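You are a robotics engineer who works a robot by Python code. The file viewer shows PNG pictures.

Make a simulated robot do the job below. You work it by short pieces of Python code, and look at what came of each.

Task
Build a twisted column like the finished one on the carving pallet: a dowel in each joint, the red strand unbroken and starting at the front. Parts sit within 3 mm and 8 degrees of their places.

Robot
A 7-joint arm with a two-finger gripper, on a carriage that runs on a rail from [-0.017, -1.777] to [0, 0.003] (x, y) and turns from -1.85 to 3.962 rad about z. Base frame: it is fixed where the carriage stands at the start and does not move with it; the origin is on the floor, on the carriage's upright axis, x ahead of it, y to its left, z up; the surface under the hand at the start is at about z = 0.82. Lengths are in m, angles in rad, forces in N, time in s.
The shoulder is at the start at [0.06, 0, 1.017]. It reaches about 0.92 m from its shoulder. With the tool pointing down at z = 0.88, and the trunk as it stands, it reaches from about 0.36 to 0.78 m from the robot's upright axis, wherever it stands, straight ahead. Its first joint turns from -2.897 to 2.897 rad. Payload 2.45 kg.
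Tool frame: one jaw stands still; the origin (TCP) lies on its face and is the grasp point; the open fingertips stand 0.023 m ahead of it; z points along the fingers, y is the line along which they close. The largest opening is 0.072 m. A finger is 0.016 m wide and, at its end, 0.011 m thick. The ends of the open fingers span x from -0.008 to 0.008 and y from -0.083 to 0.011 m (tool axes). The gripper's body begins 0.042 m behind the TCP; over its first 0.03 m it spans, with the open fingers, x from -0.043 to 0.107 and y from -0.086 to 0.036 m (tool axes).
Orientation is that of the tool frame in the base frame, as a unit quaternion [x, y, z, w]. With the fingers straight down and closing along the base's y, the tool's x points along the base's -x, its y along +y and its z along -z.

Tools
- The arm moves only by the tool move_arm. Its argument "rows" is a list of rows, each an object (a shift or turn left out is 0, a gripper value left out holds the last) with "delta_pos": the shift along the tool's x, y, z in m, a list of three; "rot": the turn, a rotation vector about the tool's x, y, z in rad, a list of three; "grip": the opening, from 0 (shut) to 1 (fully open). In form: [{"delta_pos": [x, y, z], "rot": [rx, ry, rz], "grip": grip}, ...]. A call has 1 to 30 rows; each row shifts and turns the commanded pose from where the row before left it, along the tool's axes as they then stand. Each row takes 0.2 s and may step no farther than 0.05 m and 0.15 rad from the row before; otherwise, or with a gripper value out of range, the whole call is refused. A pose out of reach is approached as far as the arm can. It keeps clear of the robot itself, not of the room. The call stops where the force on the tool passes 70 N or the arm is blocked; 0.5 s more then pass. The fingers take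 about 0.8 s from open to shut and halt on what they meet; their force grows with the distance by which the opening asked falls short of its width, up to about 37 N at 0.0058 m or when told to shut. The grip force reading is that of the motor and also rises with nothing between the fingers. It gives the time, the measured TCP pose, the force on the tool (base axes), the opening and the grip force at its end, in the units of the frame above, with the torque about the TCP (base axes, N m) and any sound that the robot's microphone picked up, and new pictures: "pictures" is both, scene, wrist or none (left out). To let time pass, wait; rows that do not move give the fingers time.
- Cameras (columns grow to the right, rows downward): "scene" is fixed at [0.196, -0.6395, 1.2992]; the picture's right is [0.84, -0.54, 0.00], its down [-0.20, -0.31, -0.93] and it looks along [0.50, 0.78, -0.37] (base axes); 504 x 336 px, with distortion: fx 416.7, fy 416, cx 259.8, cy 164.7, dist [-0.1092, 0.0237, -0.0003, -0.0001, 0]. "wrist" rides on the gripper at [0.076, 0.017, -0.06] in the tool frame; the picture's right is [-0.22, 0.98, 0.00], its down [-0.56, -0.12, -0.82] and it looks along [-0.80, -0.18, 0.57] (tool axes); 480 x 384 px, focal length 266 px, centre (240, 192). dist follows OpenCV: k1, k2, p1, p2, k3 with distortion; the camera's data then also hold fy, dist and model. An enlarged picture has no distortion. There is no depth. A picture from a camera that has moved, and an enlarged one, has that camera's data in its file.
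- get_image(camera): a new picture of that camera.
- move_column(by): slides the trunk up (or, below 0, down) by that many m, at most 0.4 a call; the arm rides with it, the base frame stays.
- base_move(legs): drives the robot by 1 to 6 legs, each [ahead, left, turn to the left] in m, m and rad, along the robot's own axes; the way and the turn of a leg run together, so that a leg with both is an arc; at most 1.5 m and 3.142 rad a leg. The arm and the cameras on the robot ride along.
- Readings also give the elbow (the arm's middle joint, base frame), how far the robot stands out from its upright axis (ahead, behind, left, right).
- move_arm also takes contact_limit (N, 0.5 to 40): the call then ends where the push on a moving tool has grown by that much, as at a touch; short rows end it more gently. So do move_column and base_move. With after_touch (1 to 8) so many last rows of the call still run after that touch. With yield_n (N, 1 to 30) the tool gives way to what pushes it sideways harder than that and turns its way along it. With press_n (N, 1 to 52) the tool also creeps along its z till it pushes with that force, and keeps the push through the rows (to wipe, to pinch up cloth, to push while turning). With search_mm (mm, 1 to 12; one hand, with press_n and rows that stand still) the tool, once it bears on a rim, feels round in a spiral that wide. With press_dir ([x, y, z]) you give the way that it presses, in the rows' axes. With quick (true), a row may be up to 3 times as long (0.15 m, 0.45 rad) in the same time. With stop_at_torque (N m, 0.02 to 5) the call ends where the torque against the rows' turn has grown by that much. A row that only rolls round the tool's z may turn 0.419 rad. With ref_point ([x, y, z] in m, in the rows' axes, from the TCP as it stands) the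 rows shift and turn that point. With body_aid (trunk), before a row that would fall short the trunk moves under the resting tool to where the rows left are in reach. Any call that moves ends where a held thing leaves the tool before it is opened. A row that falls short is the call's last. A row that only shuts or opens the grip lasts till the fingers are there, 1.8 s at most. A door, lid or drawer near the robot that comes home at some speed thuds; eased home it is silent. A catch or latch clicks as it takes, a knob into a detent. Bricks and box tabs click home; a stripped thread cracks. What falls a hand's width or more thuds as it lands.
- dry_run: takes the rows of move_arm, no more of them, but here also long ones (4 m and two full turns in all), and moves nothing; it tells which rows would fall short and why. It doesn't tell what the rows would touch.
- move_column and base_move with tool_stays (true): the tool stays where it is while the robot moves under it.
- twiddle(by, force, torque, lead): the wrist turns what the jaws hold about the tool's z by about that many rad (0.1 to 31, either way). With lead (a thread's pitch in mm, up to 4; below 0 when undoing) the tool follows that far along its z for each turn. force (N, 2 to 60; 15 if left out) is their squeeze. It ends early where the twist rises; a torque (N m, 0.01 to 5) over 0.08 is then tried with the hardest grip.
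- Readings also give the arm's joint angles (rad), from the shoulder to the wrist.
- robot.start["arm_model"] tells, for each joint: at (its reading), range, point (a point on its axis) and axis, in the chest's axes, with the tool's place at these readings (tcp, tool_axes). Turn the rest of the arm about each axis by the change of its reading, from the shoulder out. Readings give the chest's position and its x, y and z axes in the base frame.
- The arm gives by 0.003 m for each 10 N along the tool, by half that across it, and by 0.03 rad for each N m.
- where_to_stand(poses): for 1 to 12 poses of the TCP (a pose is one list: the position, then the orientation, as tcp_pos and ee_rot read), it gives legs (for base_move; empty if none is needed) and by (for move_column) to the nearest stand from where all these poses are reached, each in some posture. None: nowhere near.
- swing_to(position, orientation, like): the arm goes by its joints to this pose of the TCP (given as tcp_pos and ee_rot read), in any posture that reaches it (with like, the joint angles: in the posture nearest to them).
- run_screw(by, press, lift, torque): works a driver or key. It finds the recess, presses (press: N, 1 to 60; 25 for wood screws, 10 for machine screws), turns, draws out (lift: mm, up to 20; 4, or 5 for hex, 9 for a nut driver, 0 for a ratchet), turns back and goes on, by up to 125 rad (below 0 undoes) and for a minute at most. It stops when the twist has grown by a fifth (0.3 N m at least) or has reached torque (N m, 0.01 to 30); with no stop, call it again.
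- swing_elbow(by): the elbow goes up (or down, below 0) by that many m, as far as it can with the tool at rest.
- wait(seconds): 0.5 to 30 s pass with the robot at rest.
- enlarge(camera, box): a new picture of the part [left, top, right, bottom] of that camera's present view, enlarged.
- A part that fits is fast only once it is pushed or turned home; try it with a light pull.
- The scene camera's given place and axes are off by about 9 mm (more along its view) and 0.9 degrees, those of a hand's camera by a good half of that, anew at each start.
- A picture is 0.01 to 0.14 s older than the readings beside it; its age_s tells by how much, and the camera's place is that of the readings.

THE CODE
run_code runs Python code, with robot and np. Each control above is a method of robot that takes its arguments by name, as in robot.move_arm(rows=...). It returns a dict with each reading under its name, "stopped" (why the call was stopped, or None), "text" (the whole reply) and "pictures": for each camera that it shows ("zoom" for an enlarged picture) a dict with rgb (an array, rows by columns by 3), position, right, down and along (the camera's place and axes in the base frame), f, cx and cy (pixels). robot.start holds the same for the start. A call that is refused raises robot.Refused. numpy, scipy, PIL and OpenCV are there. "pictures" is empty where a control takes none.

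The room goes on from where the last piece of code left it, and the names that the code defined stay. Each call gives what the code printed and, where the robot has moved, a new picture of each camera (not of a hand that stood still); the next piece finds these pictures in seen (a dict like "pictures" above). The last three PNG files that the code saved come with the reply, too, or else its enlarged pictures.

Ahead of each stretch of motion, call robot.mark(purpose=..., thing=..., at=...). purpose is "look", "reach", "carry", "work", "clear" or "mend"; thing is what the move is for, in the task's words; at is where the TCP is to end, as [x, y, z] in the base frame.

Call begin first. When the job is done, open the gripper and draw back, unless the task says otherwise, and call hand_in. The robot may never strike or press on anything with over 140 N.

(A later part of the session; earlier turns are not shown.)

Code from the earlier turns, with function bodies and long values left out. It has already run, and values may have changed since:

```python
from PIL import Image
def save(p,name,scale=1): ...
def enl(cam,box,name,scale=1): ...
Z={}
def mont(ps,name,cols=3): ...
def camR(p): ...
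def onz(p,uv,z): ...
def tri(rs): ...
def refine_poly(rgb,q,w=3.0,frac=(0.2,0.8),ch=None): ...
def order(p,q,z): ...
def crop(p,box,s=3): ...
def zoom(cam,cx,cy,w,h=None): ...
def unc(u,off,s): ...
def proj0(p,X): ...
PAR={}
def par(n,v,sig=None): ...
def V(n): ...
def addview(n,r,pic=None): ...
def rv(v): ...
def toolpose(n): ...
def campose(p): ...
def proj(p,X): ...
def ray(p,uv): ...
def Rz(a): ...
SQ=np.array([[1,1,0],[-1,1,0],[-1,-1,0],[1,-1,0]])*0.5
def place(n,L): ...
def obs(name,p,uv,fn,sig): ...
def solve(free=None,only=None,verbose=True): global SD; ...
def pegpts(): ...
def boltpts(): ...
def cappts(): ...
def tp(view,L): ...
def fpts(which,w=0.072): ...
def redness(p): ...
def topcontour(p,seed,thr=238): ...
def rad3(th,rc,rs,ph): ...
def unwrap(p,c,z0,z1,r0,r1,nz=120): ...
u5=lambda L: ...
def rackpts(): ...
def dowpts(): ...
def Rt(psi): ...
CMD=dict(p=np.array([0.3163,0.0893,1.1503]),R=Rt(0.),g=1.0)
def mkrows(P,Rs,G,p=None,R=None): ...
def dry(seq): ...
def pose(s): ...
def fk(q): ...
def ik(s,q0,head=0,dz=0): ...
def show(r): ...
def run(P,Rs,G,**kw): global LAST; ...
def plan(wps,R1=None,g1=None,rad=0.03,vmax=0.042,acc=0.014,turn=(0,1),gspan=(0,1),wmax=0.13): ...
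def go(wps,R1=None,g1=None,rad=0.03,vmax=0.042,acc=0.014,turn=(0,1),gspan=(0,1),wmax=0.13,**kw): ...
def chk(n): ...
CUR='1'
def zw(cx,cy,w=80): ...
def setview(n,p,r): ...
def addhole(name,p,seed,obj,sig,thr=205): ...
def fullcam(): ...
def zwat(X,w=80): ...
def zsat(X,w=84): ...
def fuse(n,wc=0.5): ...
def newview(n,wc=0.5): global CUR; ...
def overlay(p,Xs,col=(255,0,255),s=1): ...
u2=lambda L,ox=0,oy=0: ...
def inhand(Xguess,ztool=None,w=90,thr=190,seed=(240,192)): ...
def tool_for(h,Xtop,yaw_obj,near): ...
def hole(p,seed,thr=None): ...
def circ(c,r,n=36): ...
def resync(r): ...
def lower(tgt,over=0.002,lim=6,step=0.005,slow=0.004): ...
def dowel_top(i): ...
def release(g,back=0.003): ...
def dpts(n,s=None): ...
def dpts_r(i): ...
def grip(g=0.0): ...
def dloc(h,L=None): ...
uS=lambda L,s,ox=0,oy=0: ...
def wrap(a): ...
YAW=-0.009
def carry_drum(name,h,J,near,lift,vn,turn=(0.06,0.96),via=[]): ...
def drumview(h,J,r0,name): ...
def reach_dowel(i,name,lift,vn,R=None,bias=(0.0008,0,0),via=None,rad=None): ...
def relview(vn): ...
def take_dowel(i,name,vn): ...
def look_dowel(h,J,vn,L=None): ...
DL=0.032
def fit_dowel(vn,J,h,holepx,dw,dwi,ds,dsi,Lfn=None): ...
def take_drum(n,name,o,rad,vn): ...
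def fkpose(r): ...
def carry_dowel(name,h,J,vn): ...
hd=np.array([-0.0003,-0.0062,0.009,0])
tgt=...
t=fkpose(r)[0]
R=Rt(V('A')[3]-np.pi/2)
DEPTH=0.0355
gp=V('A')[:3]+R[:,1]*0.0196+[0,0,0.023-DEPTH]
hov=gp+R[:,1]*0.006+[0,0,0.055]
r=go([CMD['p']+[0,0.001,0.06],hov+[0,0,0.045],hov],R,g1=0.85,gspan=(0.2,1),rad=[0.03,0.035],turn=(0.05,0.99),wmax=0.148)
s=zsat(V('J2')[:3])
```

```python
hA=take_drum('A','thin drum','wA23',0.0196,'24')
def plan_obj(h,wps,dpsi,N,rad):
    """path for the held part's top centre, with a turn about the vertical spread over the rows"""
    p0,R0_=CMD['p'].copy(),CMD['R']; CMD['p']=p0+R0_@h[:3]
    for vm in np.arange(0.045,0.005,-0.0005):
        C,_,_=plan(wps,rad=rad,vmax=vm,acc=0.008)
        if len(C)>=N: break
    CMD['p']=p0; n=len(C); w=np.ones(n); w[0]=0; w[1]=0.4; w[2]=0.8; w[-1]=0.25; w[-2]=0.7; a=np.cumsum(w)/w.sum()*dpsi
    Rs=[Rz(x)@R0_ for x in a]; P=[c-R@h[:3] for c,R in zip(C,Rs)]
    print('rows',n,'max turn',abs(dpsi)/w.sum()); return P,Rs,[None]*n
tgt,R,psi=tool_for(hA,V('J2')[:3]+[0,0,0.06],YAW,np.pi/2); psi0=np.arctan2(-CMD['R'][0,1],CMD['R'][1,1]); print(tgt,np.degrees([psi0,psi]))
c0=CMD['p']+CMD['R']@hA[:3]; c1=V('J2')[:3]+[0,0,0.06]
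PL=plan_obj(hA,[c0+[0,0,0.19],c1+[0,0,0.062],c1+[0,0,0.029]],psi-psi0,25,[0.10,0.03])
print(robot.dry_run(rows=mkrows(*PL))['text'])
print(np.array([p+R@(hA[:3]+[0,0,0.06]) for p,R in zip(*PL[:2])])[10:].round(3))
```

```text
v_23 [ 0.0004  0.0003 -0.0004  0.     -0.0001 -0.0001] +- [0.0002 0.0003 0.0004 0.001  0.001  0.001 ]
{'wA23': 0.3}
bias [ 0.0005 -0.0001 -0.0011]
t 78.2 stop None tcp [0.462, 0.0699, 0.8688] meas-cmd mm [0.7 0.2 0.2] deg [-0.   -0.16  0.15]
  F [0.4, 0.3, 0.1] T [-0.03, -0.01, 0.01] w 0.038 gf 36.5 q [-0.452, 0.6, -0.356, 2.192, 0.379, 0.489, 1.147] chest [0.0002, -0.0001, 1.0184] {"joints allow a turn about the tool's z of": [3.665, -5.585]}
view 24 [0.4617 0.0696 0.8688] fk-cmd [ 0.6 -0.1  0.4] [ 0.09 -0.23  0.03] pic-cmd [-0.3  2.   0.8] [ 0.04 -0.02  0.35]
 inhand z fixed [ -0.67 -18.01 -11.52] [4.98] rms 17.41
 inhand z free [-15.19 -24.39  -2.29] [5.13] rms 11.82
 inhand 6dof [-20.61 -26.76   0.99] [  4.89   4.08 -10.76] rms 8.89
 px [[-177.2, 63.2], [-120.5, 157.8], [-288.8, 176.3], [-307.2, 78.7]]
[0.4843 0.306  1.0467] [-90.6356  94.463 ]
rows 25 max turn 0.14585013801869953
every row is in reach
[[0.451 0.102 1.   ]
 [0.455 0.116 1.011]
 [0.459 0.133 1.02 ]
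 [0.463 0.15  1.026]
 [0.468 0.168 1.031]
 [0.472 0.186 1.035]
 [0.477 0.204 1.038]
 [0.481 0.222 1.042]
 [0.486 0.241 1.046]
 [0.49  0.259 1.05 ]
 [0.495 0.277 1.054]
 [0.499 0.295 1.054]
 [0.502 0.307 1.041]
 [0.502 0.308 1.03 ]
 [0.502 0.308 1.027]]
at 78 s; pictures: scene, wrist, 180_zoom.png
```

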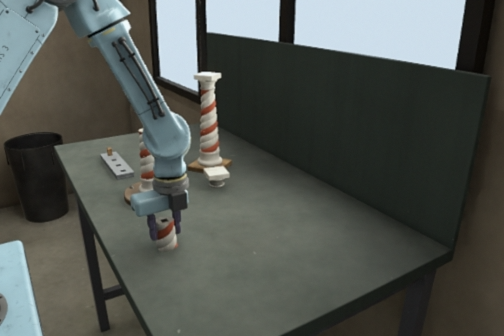

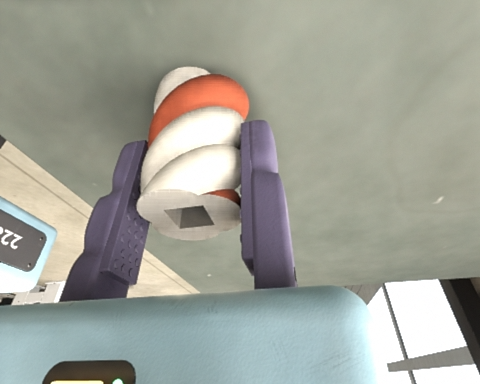

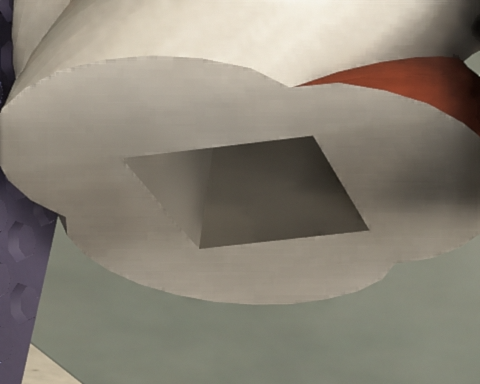

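```python
hole0=hole
QA=np.array([(313,136),(370,230),(200,248),(123,159)],float)
p=zwat(V('A')[:3],100); QAn=(QA-[p['cx'],p['cy']])/p['f']
def holeA(p,seed=None,thr=None):
    q=QAn*p['f']+[p['cx'],p['cy']]; return refine_poly(p['rgb'],q,2.5)
hole=holeA
hA,p=inhand(V('A')[:3],w=100)
assert abs(hA[3])<0.03 and abs(hA[1]+0.019)<0.001
tgt,R,psi=tool_for(hA,V('J2')[:3]+[0,0,0.06],YAW,np.pi/2)
c0=CMD['p']+CMD['R']@hA[:3]
PL=plan_obj(hA,[c0+[0,0,0.19],c1+[0,0,0.062],c1+[0,0,0.029]],psi-psi0,25,[0.10,0.03])
robot.mark(purpose='carry',thing='thin drum',at=tgt.tolist())
r=run(*PL); newview('25',0.3); t,Rr=toolpose(CUR); hA2,p=inhand(t+Rr@hA[:3],w=100)
s25,w25=drumview(hA2,'J2',0.0216,'a25.png')
Image.open('a25.png').crop((0,0,1800,900)).save('a25.png')
```

```text
inhand z fixed [ -0.32 -19.09 -11.54] [0.55] rms 0.31
 inhand z free [ -0.16 -19.02 -11.64] [0.55] rms 0.27
 inhand 6dof [ -0.2  -19.03 -11.61] [0.63 0.24 0.04] rms 0.15
 px [[-177.2, 63.2], [-120.5, 157.9], [-291.2, 176.6], [-368.3, 85.9]]
rows 25 max turn 0.14235814452065398
t 83.7 stop None tcp [0.4836, 0.3069, 1.0755] meas-cmd mm [ 0.5 -0.9 -0.2] deg [ 0.08  0.08 -0.03]
  F [-0.8, 0.2, -1.3] T [-0.01, 0.01, -0.03] w 0.038 gf 37.1 q [-0.485, 0.466, 0.206, 1.562, -0.475, 1.325, -1.229] chest [0.0002, -0.0001, 1.0184] {"joints allow a turn about the tool's z of": [6.109, -2.094]}
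view 25 [0.4833 0.3071 1.0756] fk-cmd [ 0.3 -1.  -0.1] [-0.01 -0.06 -0.01] pic-cmd [ 0.6 -0.8 -0.4] [ 0.07 -0.13  0.22]
 inhand z fixed [ -0.3  -19.06 -11.54] [0.61] rms 0.28
 inhand z free [ -0.28 -19.05 -11.55] [0.61] rms 0.28
 inhand 6dof [ -0.33 -19.07 -11.52] [0.71 0.3  0.02] rms 0.07
 px [[-176.9, 63.0], [-120.4, 157.7], [-291.1, 176.3], [-367.6, 85.8]]
axis error mm [ 0.139 -0.666]
at 84 s; pictures: scene, wrist, a25.png
```

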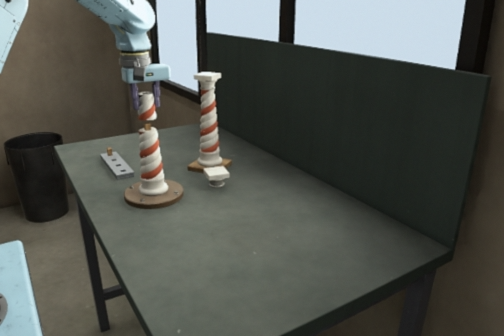

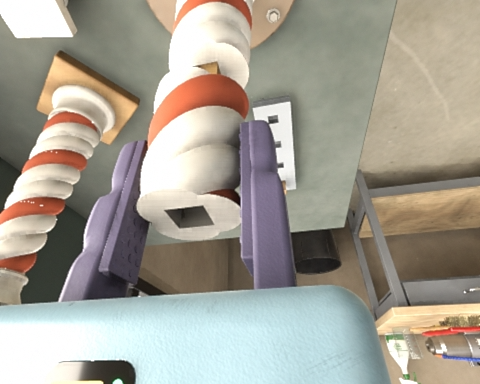

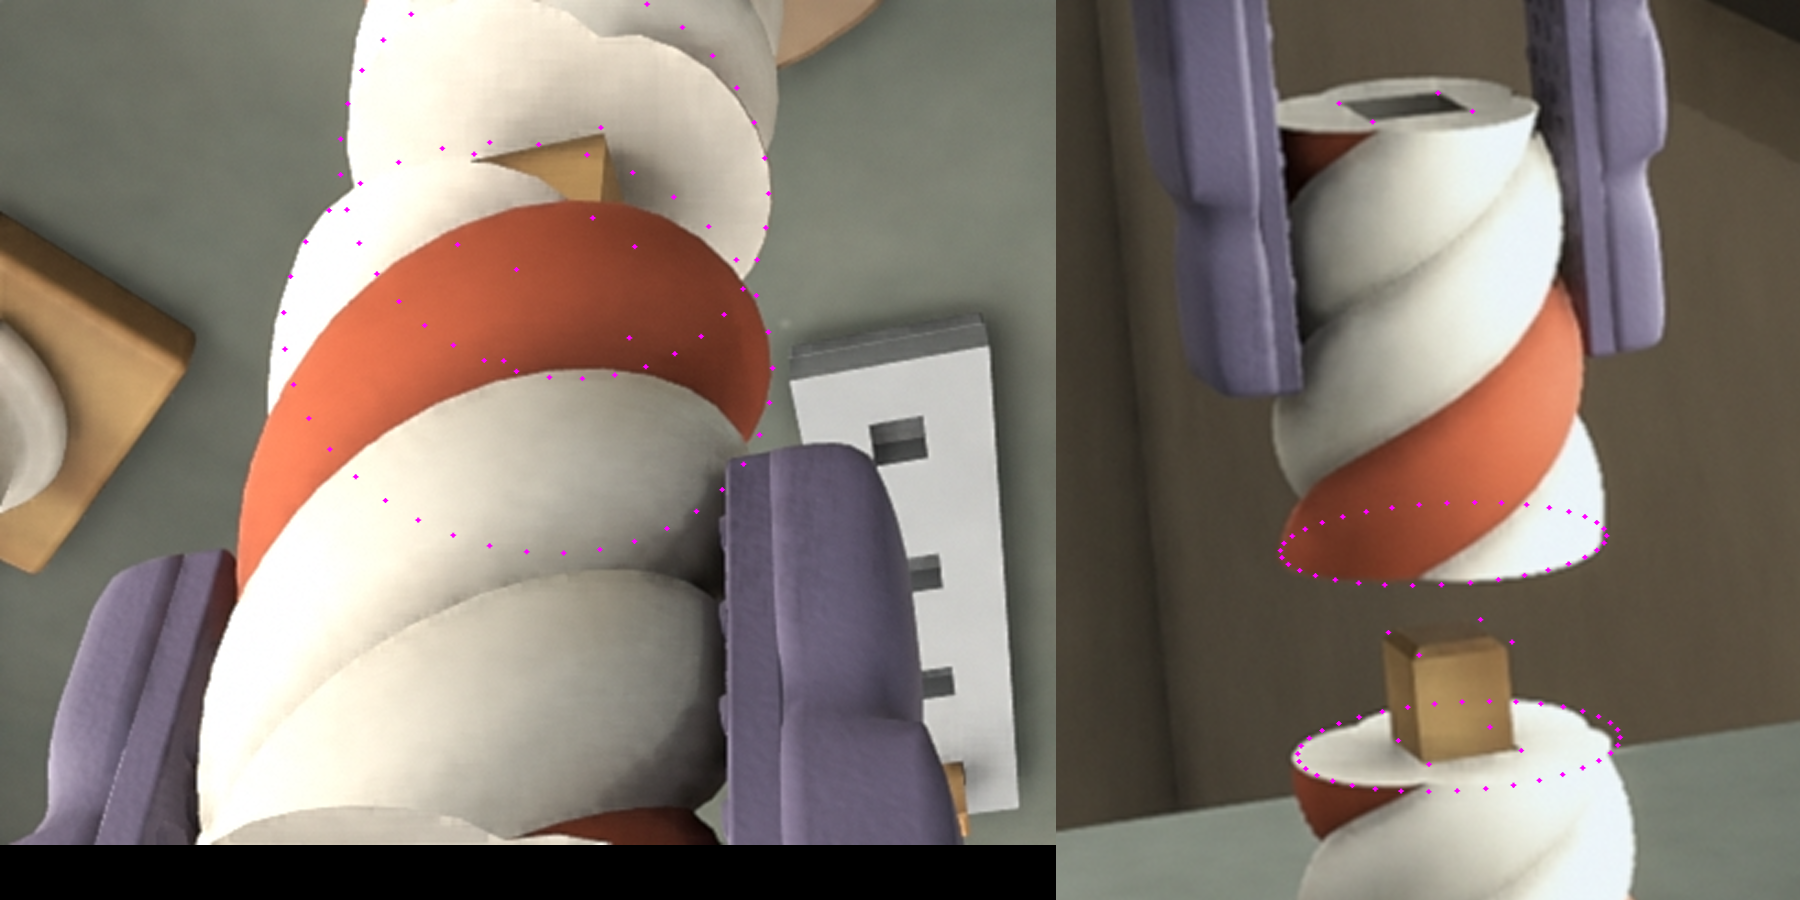

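```python
x=onz(w25,uS([(605,133)],2.2)[0],V('J2')[2])-place('J2',SQ*0.0133)[2]; print('dowel shift',x*1000)
t,Rr=toolpose(CUR); bot=t+Rr@(hA2[:3]+[0,0,0.06]); e=(V('J2')[:3]+x-bot)[:2]; print('corr',e*1000)
assert np.linalg.norm(e)<0.0025
tgt=np.r_[CMD['p'][:2]+e*0.8,tgt[2]]
robot.mark(purpose='carry',thing='thin drum',at=tgt.tolist())
r=lower(tgt)
newview('26',0.3); t,Rr=toolpose(CUR); h,p=inhand(t+Rr@hA[:3],w=100); print(t+Rr@h[:3])
mont([crop(zsat(V('J2')[:3]+[0,0,0.01]),(100,0,400,332),3),crop(zsat(V('J0')[:3]+[0,0,0.02]),(100,0,400,332),3)],'a26.png',2)
```

```text
dowel shift [-0.1286  0.8083  0.    ]
corr [-0.3313  1.4555]
t 85.7 stop None tcp [0.4828, 0.3086, 1.0473] meas-cmd mm [-0.1 -0.3  2.6] deg [ 0.08  0.08 -0.03]
  F [-0.3, 0.0, 5.3] T [-0.02, 0.02, -0.03] w 0.038 gf 36.8 q [-0.489, 0.494, 0.208, 1.611, -0.454, 1.232, -1.183] chest [0.0, -0.0003, 1.0186] {"joints allow a turn about the tool's z of": [6.109, -2.094]}
  fk [0.4818 0.3096 1.0463] fk-cmd [-1.1  0.6  1.6] [ 0.   -0.03  0.06]
  above goal mm -0.4
view 26 [0.4821 0.3094 1.0458] fk-cmd [-1.1  0.6  1.6] [ 0.   -0.03  0.06] pic-cmd [-0.4 -0.5  2.2] [ 0.14 -0.11  0.14]
 inhand z fixed [ -0.32 -19.06 -11.54] [0.58] rms 0.26
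 inhand z free [ -0.28 -19.04 -11.57] [0.58] rms 0.25
 inhand 6dof [ -0.29 -19.04 -11.56] [0.66 0.24 0.08] rms 0.1
 px [[-176.9, 63.3], [-120.1, 157.8], [-291.0, 176.3], [-367.5, 85.9]]
[0.5012 0.3097 1.0574]
at 86 s; pictures: scene, wrist, a26.png
```

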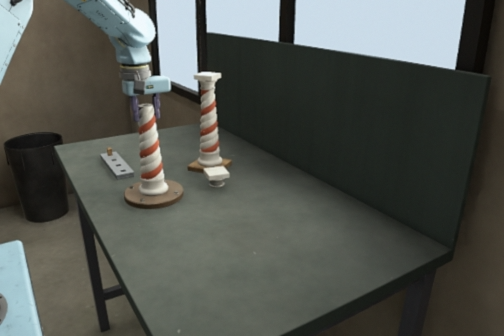

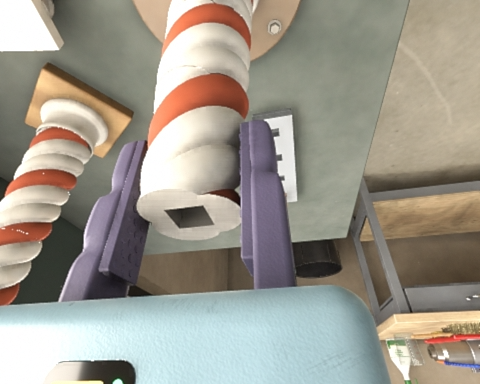

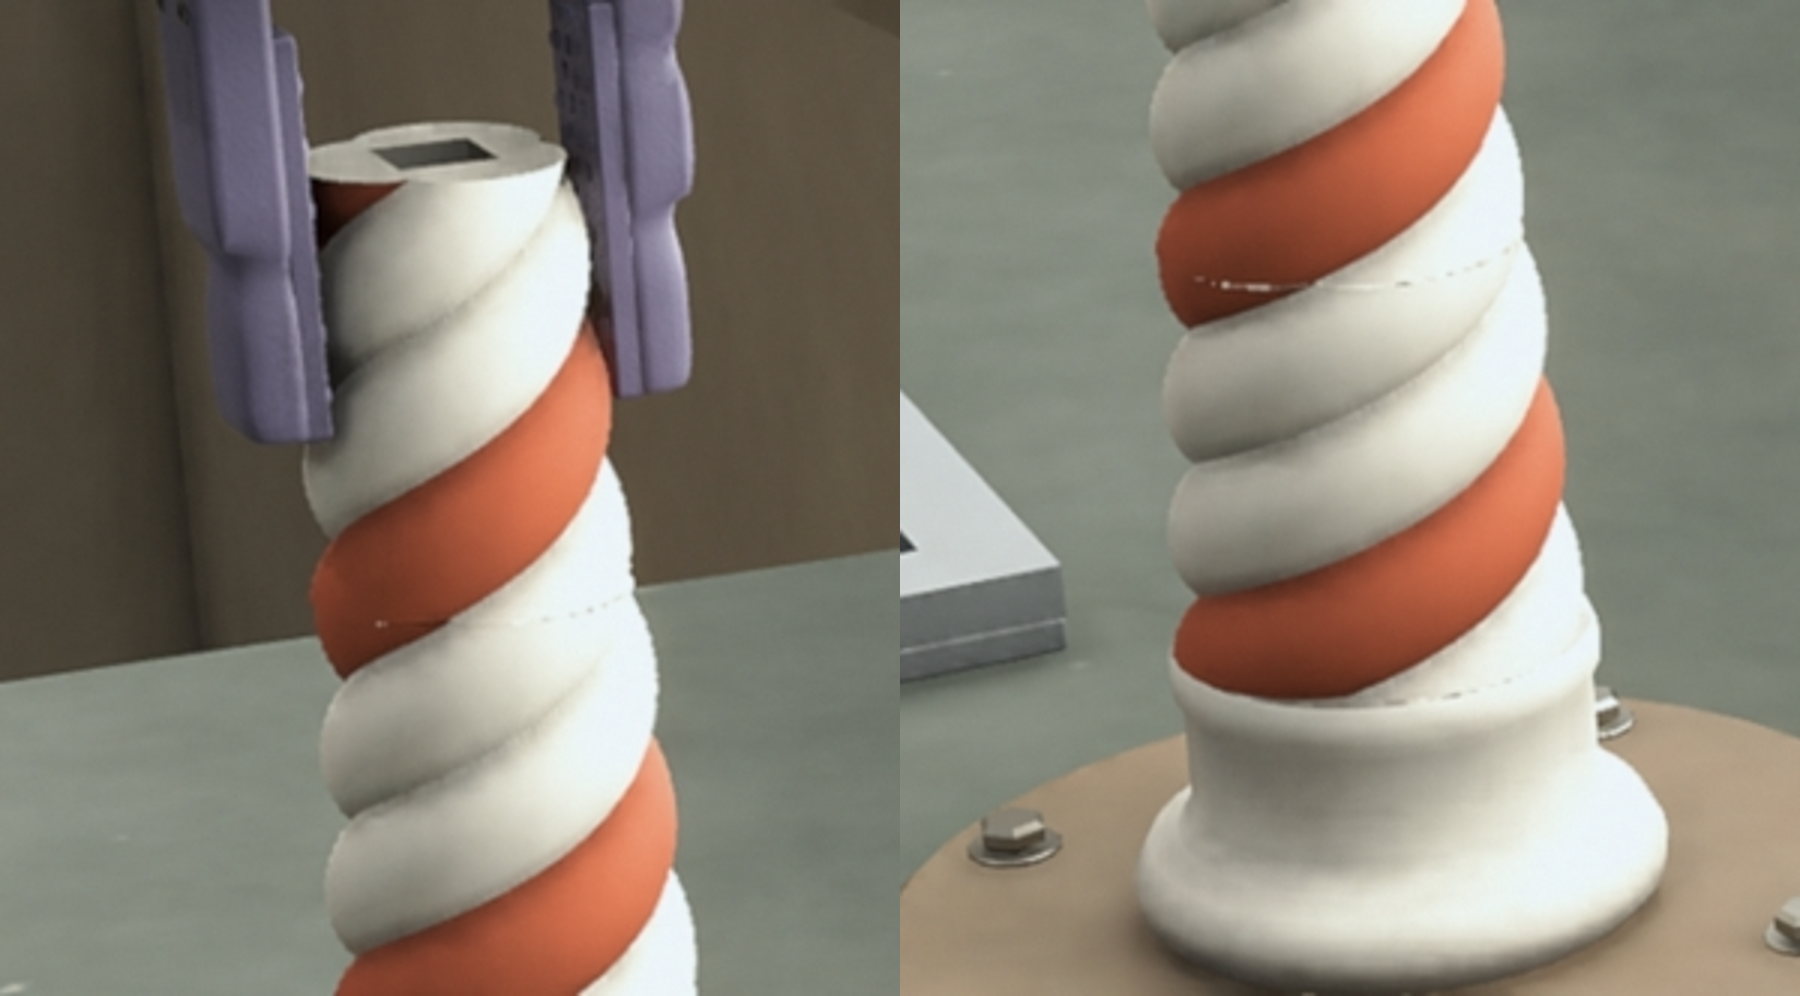

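```python
hole=hole0
par('J3',np.r_[0.5015,0.3092,1.0582,YAW])
s=zsat(V('J3')[:3]); q=addhole('sJ3',s,proj(s,V('J3')[:3])[0],'J3',0.6)
o=campose(s)[0]; dv=V('peg')[:2]-o[:2]; dv/=np.linalg.norm(dv); lat=np.array([dv[1],-dv[0]])
c=np.mean([onz(s,u,V('J3')[2]) for u in q],0); print('lateral mm',(c[:2]-V('peg')[:2])@lat*1000,lat,V('peg'))
w=zwat(boltpts()[0],80); w2=zw(215,50,130)
X=np.r_[boltpts(),circ(V('peg')[:3],0.075,120)]
w3=zwat(cappts()[1],80)
mont([overlay(w,X,s=1.3),overlay(w2,X,s=1.3),overlay(w3,cappts(),s=1.3)],'a27.png',3)
```

```text
sJ3 centre [0.5013 0.3101 1.0582] yaw 0.02
lateral mm -2.110054933002509 [ 0.9522 -0.3054] [ 0.5028  0.3078  0.8363 -0.007 ]
at 86 s; pictures: a27.png
```

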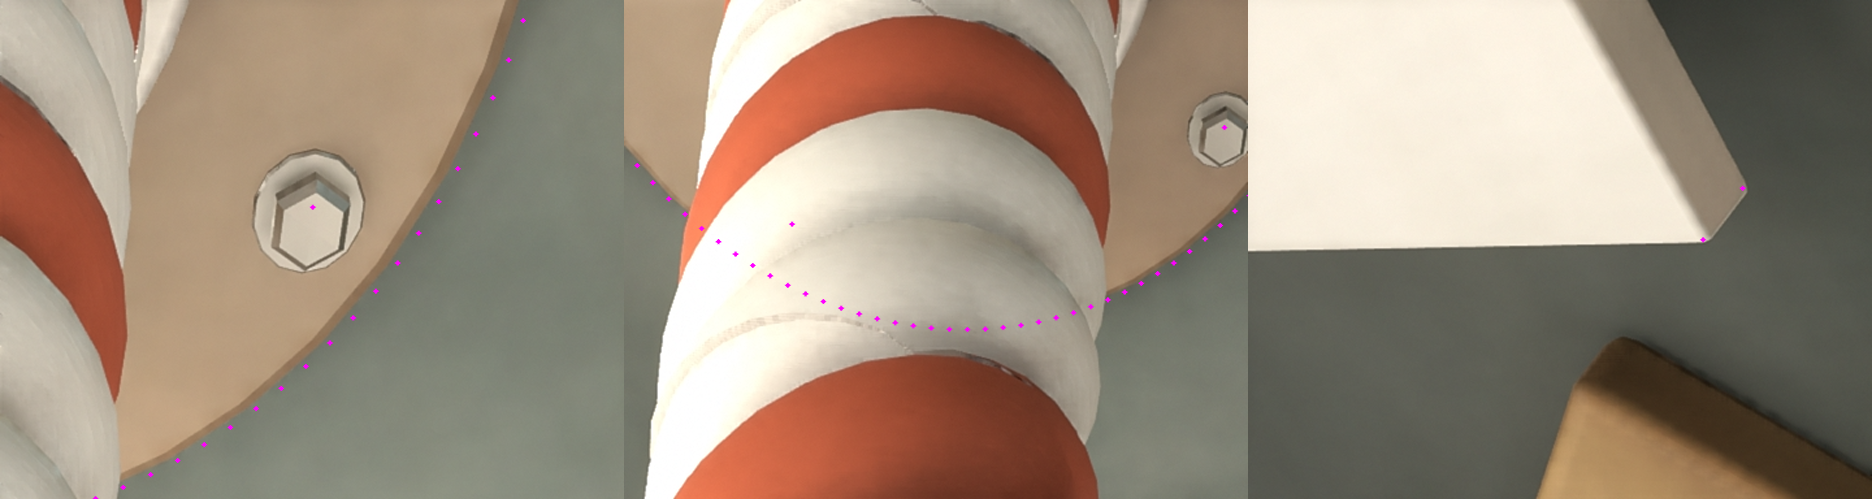

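```python
p1=CMD['p']+[0.0013,-0.0017,0.0007]
robot.mark(purpose='carry',thing='thin drum',at=p1.tolist())
r=run([0.5*(CMD['p']+p1),p1],[CMD['R']]*2,[None]*2); newview('27',0.3)
t,Rr=toolpose(CUR); print(t+Rr@hA[:3])
def lateral(J):
    s=zsat(V(J)[:3]); q=addhole('s'+J,s,proj(s,V(J)[:3])[0],J,0.6)
    c=np.mean([onz(s,u,V(J)[2]) for u in q],0); print('lateral mm',(c[:2]-V('peg')[:2])@lat*1000)
lateral('J3')
mont([crop(zsat(V('J2')[:3]+[0,0,0.01]),(100,0,400,332),3),crop(zsat(V('J0')[:3]+[0,0,0.02]),(100,0,400,332),3)],'a27.png',2)
```

```text
t 86.4 stop None tcp [0.4832, 0.3078, 1.0461] meas-cmd mm [-1.   0.6  0.7] deg [0.16 0.16 0.13]
  F [-1.3, 0.5, 5.6] T [0.02, 0.06, 0.01] w 0.038 gf 36.7 q [-0.485, 0.496, 0.208, 1.607, -0.452, 1.234, -1.189] chest [0.0, -0.0002, 1.0185] {"joints allow a turn about the tool's z of": [6.109, -2.094]}
view 27 [0.4838 0.3082 1.0461] fk-cmd [-0.5  1.5  1.1] [0.13 0.05 0.03] pic-cmd [0.6 0.9 2.1] [ 0.11 -0.09  0.19]
[0.5029 0.3086 1.0577]
sJ3 centre [0.5024 0.3095 1.0582] yaw 0.05
lateral mm -0.8915970326000984
at 87 s; pictures: scene, wrist, a27.png
```

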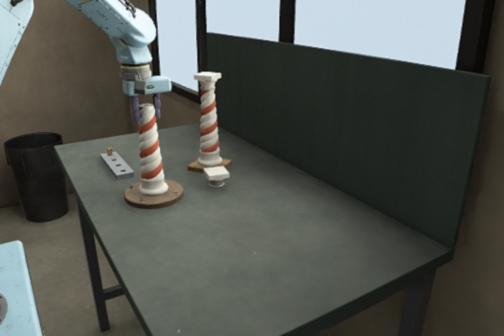

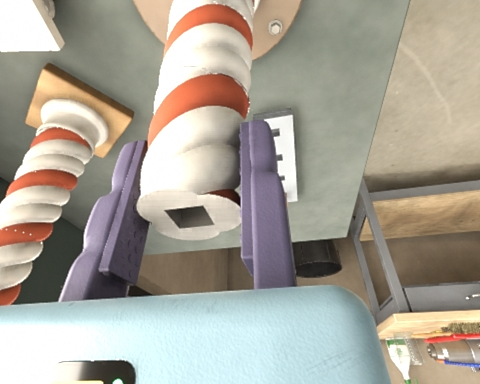

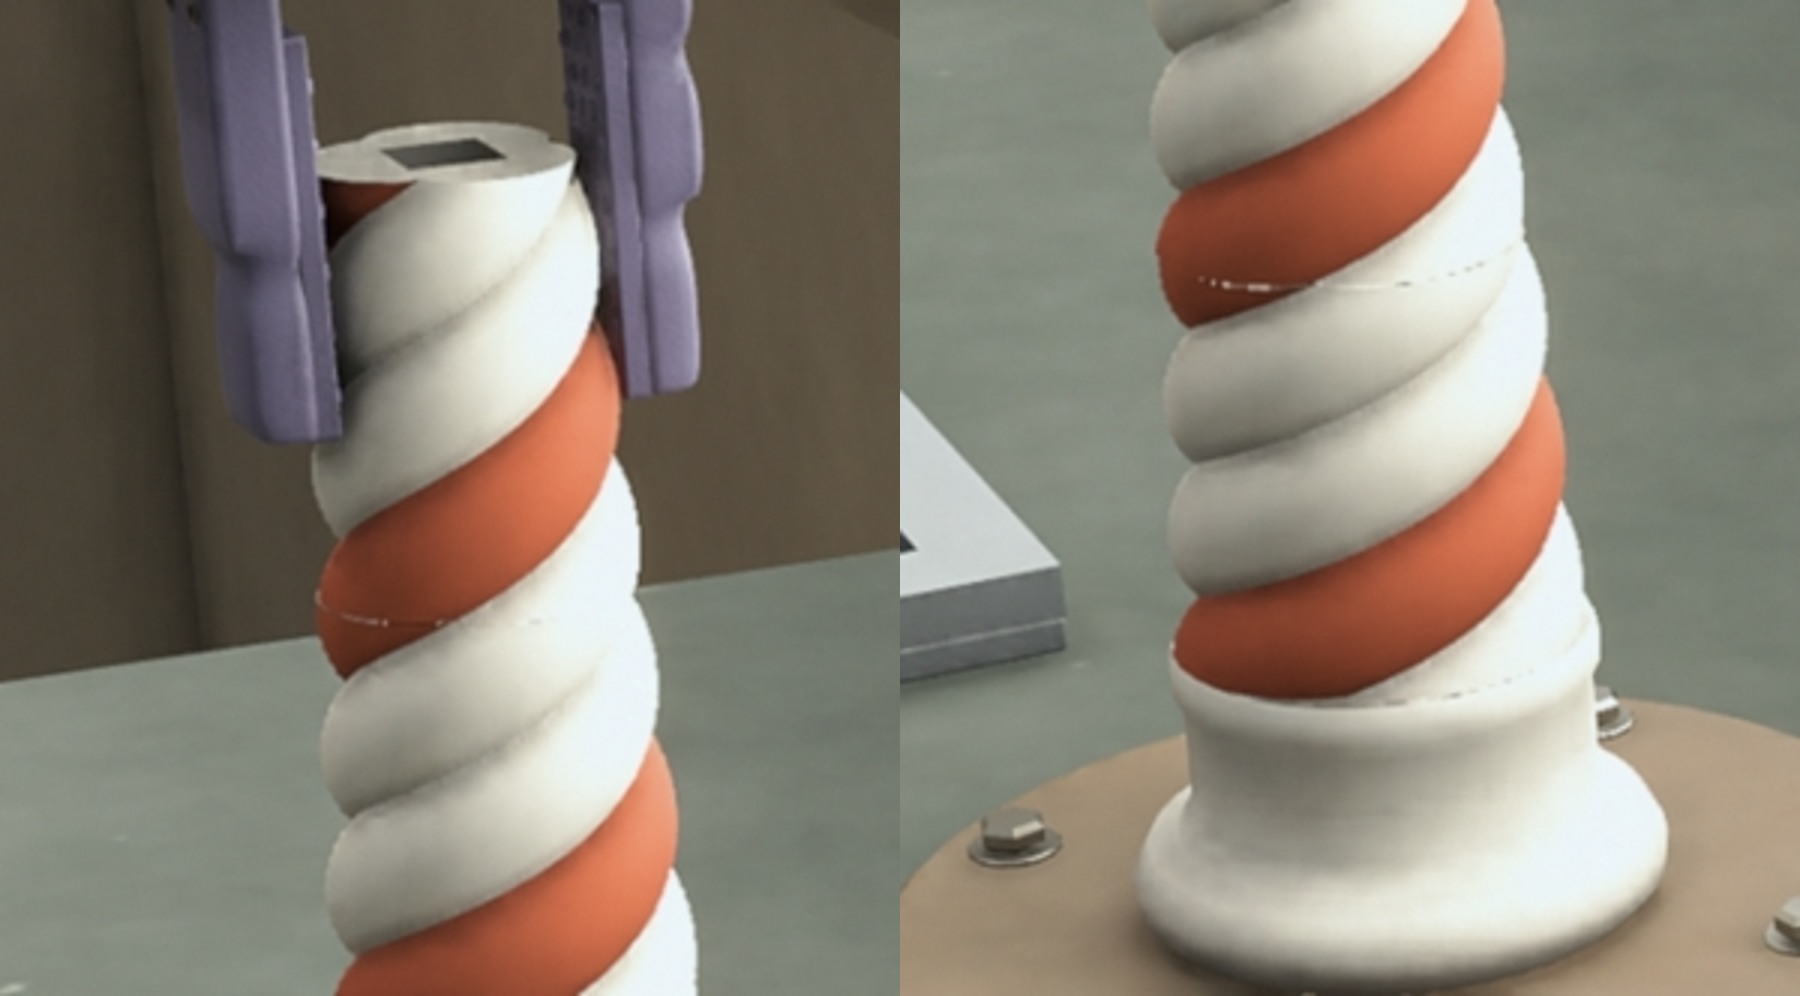

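```python
TH=np.radians(18)
def Rlean(yaw): return Rz(yaw)@rv([TH,0,0])@Rt(np.pi/2)
BODY=np.array([(x,y,z) for x in np.linspace(-0.043,0.112,12) for y in np.linspace(-0.086,0.04,9) for z in (-0.04,-0.07,-0.1)]+[(x,y,z) for x in (-.008,.008) for y in (0,0.011) for z in (0.023,0)])
def clear(P,Rs,c,r,ztop,B=BODY):
    out=[]
    for p,R in zip(P,Rs):
        X=B@R.T+p; dr=np.maximum(np.hypot(*(X[:,:2]-c[:2]).T)-r,0); dz=np.maximum(X[:,2]-ztop,0); out.append(np.hypot(dr,dz).min())
    return (np.array(out)*1000).round()
d=dowel_top(3); R4=Rlean(V('rack')[3]); gp4=d-[0,0,0.005]-0.0172*R4[:,2]+0.0066*R4[:,1]
hov4=gp4+R4[:,1]*0.004+[0,0,0.024]
save_cmd=dict(CMD); CMD['p']=CMD['p']+CMD['R'][:,1]*0.003+[0,0,0.001]
PL=plan([CMD['p']+[-0.002,0,0.07],[0.474,0.53,1.105],hov4+[0,0,0.05],hov4],R4,g1=0.36,gspan=(0.4,1),rad=[0.03,0.06,0.03],vmax=0.04,acc=0.012,turn=(0.2,0.85))
rows=mkrows(*PL); CMD.update(save_cmd)
print(gp4,len(rows),robot.dry_run(rows=rows)['text']); print(clear(*PL[:2],V('J3'),0.028,1.058))
tg4=gp4-d+V('J3')[:3]+[0,0,0.016]
print(robot.dry_run(rows=mkrows(PL[0]+[gp4,gp4+[0,0,0.06],np.array([0.48,0.53,1.14]),tg4+[0,0,0.055],tg4],PL[1]+[R4]*5,PL[2]+[None]*5))['text'])
```

```text
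[0.4686 0.6269 0.8695] 17 every row is in reach
[  0.   0.  19.  34.  48.  79.  82.  82.  88.  99. 109. 117. 134. 149. 152. 152. 152.]
every row is in reach
at 87 s; pictures: scene, wrist
```

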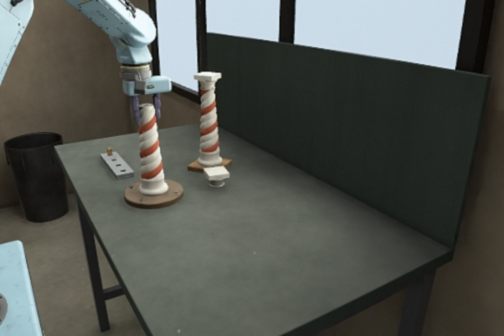

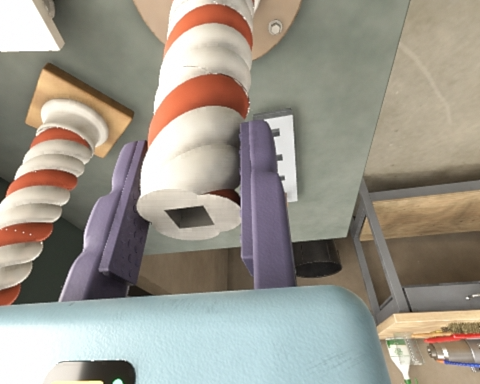

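```python
robot.mark(purpose='clear',thing='thin drum',at=(CMD['p']+CMD['R'][:,1]*0.003+[0,0,0.001]).tolist())
release(0.72)
robot.mark(purpose='reach',thing='fourth dowel',at=gp4.tolist())
r=run(*PL); newview('28',0.3); relview('28')
par('J3',np.r_[0.5025,0.3087,1.0582,YAW]); lateral('J3')
Z['w28']=zwat(d-[0,0,0.008],110); Z['s28']=zsat(d+[0,0,0.005])
mont([overlay(Z['w28'],dpts_r(3),s=2),crop(overlay(Z['s28'],np.r_[dpts_r(3),tp(CUR,fpts(['f+','m+','m-'],0.026))],s=4),(550,250,1450,1018),1)],'a28.png',2)
```

```text
t 88.0 stop None tcp [0.4808, 0.3091, 1.046] meas-cmd mm [-0.4  1.9 -0.4] deg [0.08 0.08 0.13]
  F [-0.4, -0.5, -0.1] T [-0.01, 0.01, 0.01] w 0.052 gf 0.0 q [-0.487, 0.49, 0.209, 1.62, -0.45, 1.227, -1.183] chest [0.0003, -0.0001, 1.0184] {"joints allow a turn about the tool's z of": [6.109, -2.094]}
t 91.9 stop None tcp [0.4646, 0.6277, 0.8921] meas-cmd mm [-0.   0.8 -1.4] deg [-0.1  -0.15  0.27]
  F [0.0, 0.8, -0.8] T [0.01, 0.01, -0.01] w 0.0258 gf 0.0 q [-0.848, 1.157, 0.307, 0.812, -0.419, 1.093, -0.866] chest [0.0002, -0.0002, 1.0184] {"joints allow a turn about the tool's z of": [4.363, -2.269]}
view 28 [0.4647 0.6272 0.8929] fk-cmd [ 0.2  0.4 -0.9] [-0.06 -0.12  0.28] pic-cmd [ 1.3 -0.2 -0.6] [-0.02 -0.26  0.46]
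sJ3 centre [0.5029 0.3095 1.0582] yaw -1.86
lateral mm -0.3635051538619111
at 92 s; pictures: scene, wrist, a28.png
```

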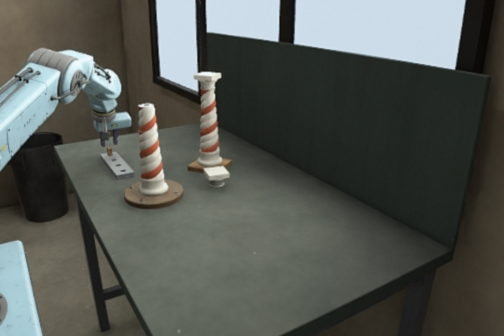

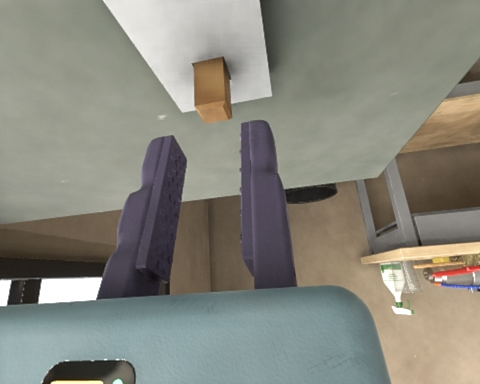

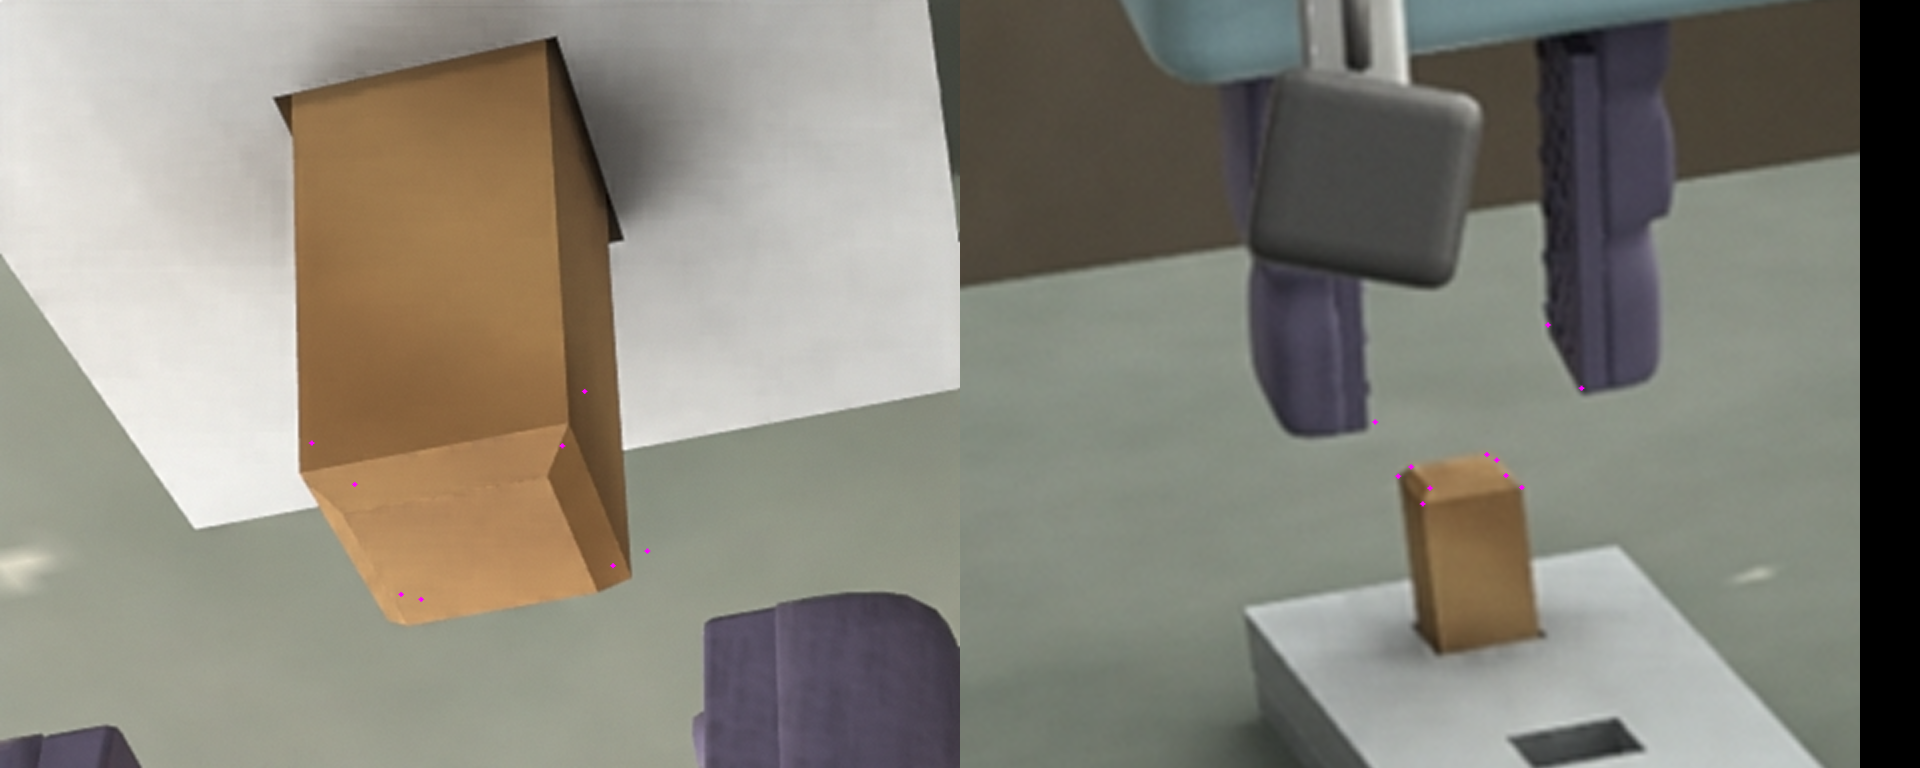

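```python
PAR['v_28'][2][2]=0.001
obs('wd28',Z['w28'],u2([(569,423),(300,473),(632,576),(548,477),(598,591),(343,514)]),lambda:dpts_r(3)[[2,3,1,6,5,7]],1.0)
obs('sf28',Z['s28'],uS([(1369,428),(1581,393)],4,960-550,-250),lambda:tp('28',fpts(['f+','m+'],0.026)),0.7)
solve(['v_28'],['wd28','sf28'])
t,Rr=toolpose(CUR); bias=t-CMD['p']; print('bias',bias*1000); assert np.linalg.norm(bias)<0.003
gp=gp4-bias*0.7; R=R4
robot.mark(purpose='reach',thing='fourth dowel',at=gp.tolist())
P,Rs,G=plan([gp+R[:,1]*0.002+[0,0,0.004],gp],R,rad=0.004,acc=0.007)
run(P+[gp],Rs+[R],G+[0.0]); newview('29',0.3); relview('29')
RL=Rlean(0).T@Rt(np.pi/2)
def dloc4(h): return dloc(np.zeros(3))@RL.T+h[:3]
h4=R4.T@(d-gp4); h4[1]=-0.0062; print(h4)
Z['w29']=zw(228,135,130)
mont([overlay(Z['w29'],tp(CUR,dloc4(h4)),s=2)],'a29.png',1)
```

```text
v_28 [-0.0011 -0.0015 -0.0004  0.      0.0001  0.    ] +- [0.0001 0.0004 0.0003 0.001  0.001  0.001 ]
{'wd28': 0.3, 'sf28': 1.0}
bias [-0.9865 -1.2332 -0.9864]
t 93.5 stop None tcp [0.4677, 0.6271, 0.8699] meas-cmd mm [-1.6 -0.7 -0.3] deg [-0.1  -0.15  0.27]
  F [1.3, -0.3, 0.0] T [0.04, -0.06, 0.02] w 0.0122 gf 36.1 q [-0.846, 1.197, 0.307, 0.798, -0.415, 1.063, -0.864] chest [0.0003, -0.0001, 1.0184] {"joints allow a turn about the tool's z of": [4.363, -2.269]}
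view 29 [0.469  0.6279 0.8693] fk-cmd [-0.5  0.1 -1.3] [-0.08 -0.16  0.22] pic-cmd [ 1.8 -0.5 -0.3] [-0.04 -0.48  0.47]
[-0.0015 -0.0062  0.0124]
at 94 s; pictures: scene, wrist, a29.png
```

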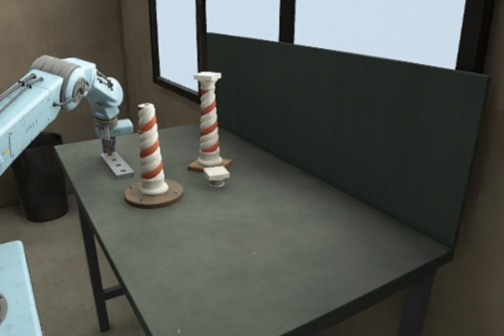

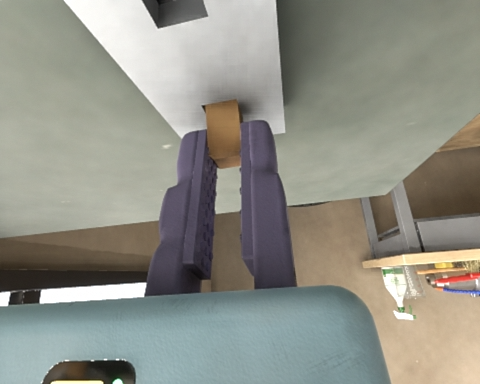

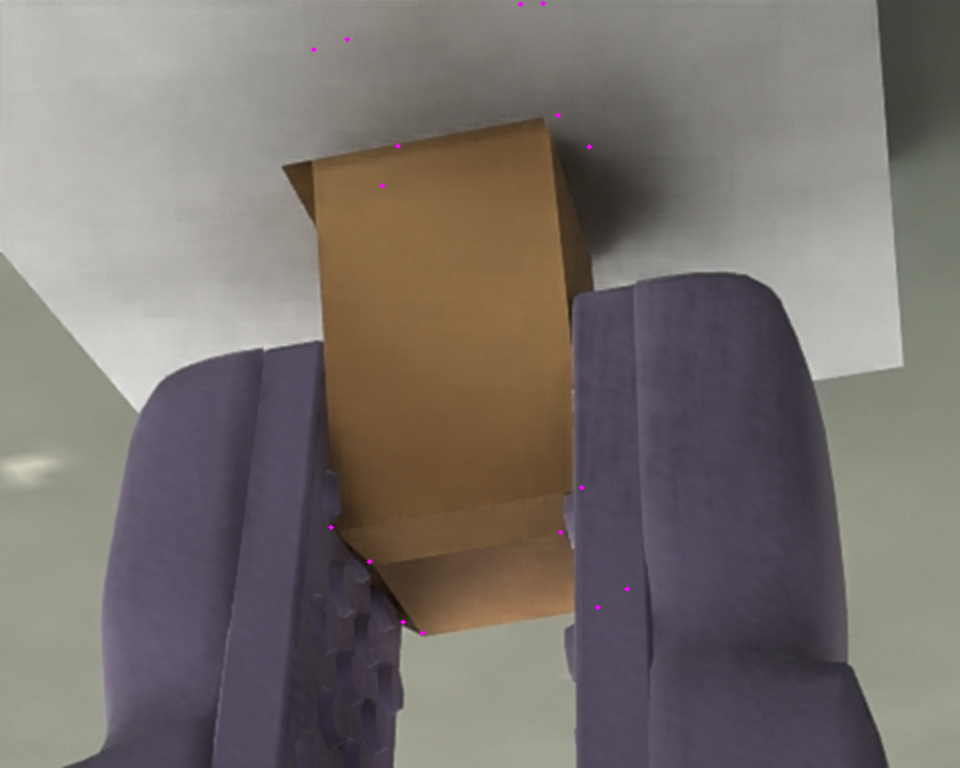

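```python
R=Rlean(-0.02); tgt=V('J3')[:3]+[0,0,0.016]-R@h4
p=CMD['p']; apex=tgt+[0,0,0.057]
PL=plan([p+[0,0,0.07],[0.48,0.53,apex[2]],apex,tgt+[0,0,0.028]],R,rad=[0.04,0.08,0.022],vmax=0.04,acc=0.010,turn=(0.2,0.9))
cl=clear(*PL[:2],V('J3'),0.028,1.058); print(cl); assert cl.min()>25
robot.mark(purpose='carry',thing='fourth dowel',at=tgt.tolist())
run(*PL); look_dowel(h4,'J3','30',L=dloc4(h4))
```

```text
[153. 153. 153. 147. 133. 118. 112. 106.  98.  91.  88.  88.  82.  63.  60.  48.  35.  31.]
t 97.4 stop None tcp [0.4956, 0.3026, 1.11] meas-cmd mm [-0.6 -0.9 -3.6] deg [ 0.15 -0.2  -0.2 ]
  F [0.8, 0.0, 0.2] T [0.02, -0.04, 0.01] w 0.0117 gf 37.1 q [-0.237, 0.403, 0.387, 1.602, -0.182, 1.152, -1.346] chest [0.0001, -0.0001, 1.0184] {"joints allow a turn about the tool's z of": [6.109, -2.269]}
view 30 [0.496  0.303  1.1124] fk-cmd [-0.3 -0.8 -1.7] [ 0.19 -0.19 -0.06] pic-cmd [ 0.3 -0.5 -1.6] [ 0.17 -0.43  0.19]
at 97 s; pictures: scene, wrist, a30.png
```

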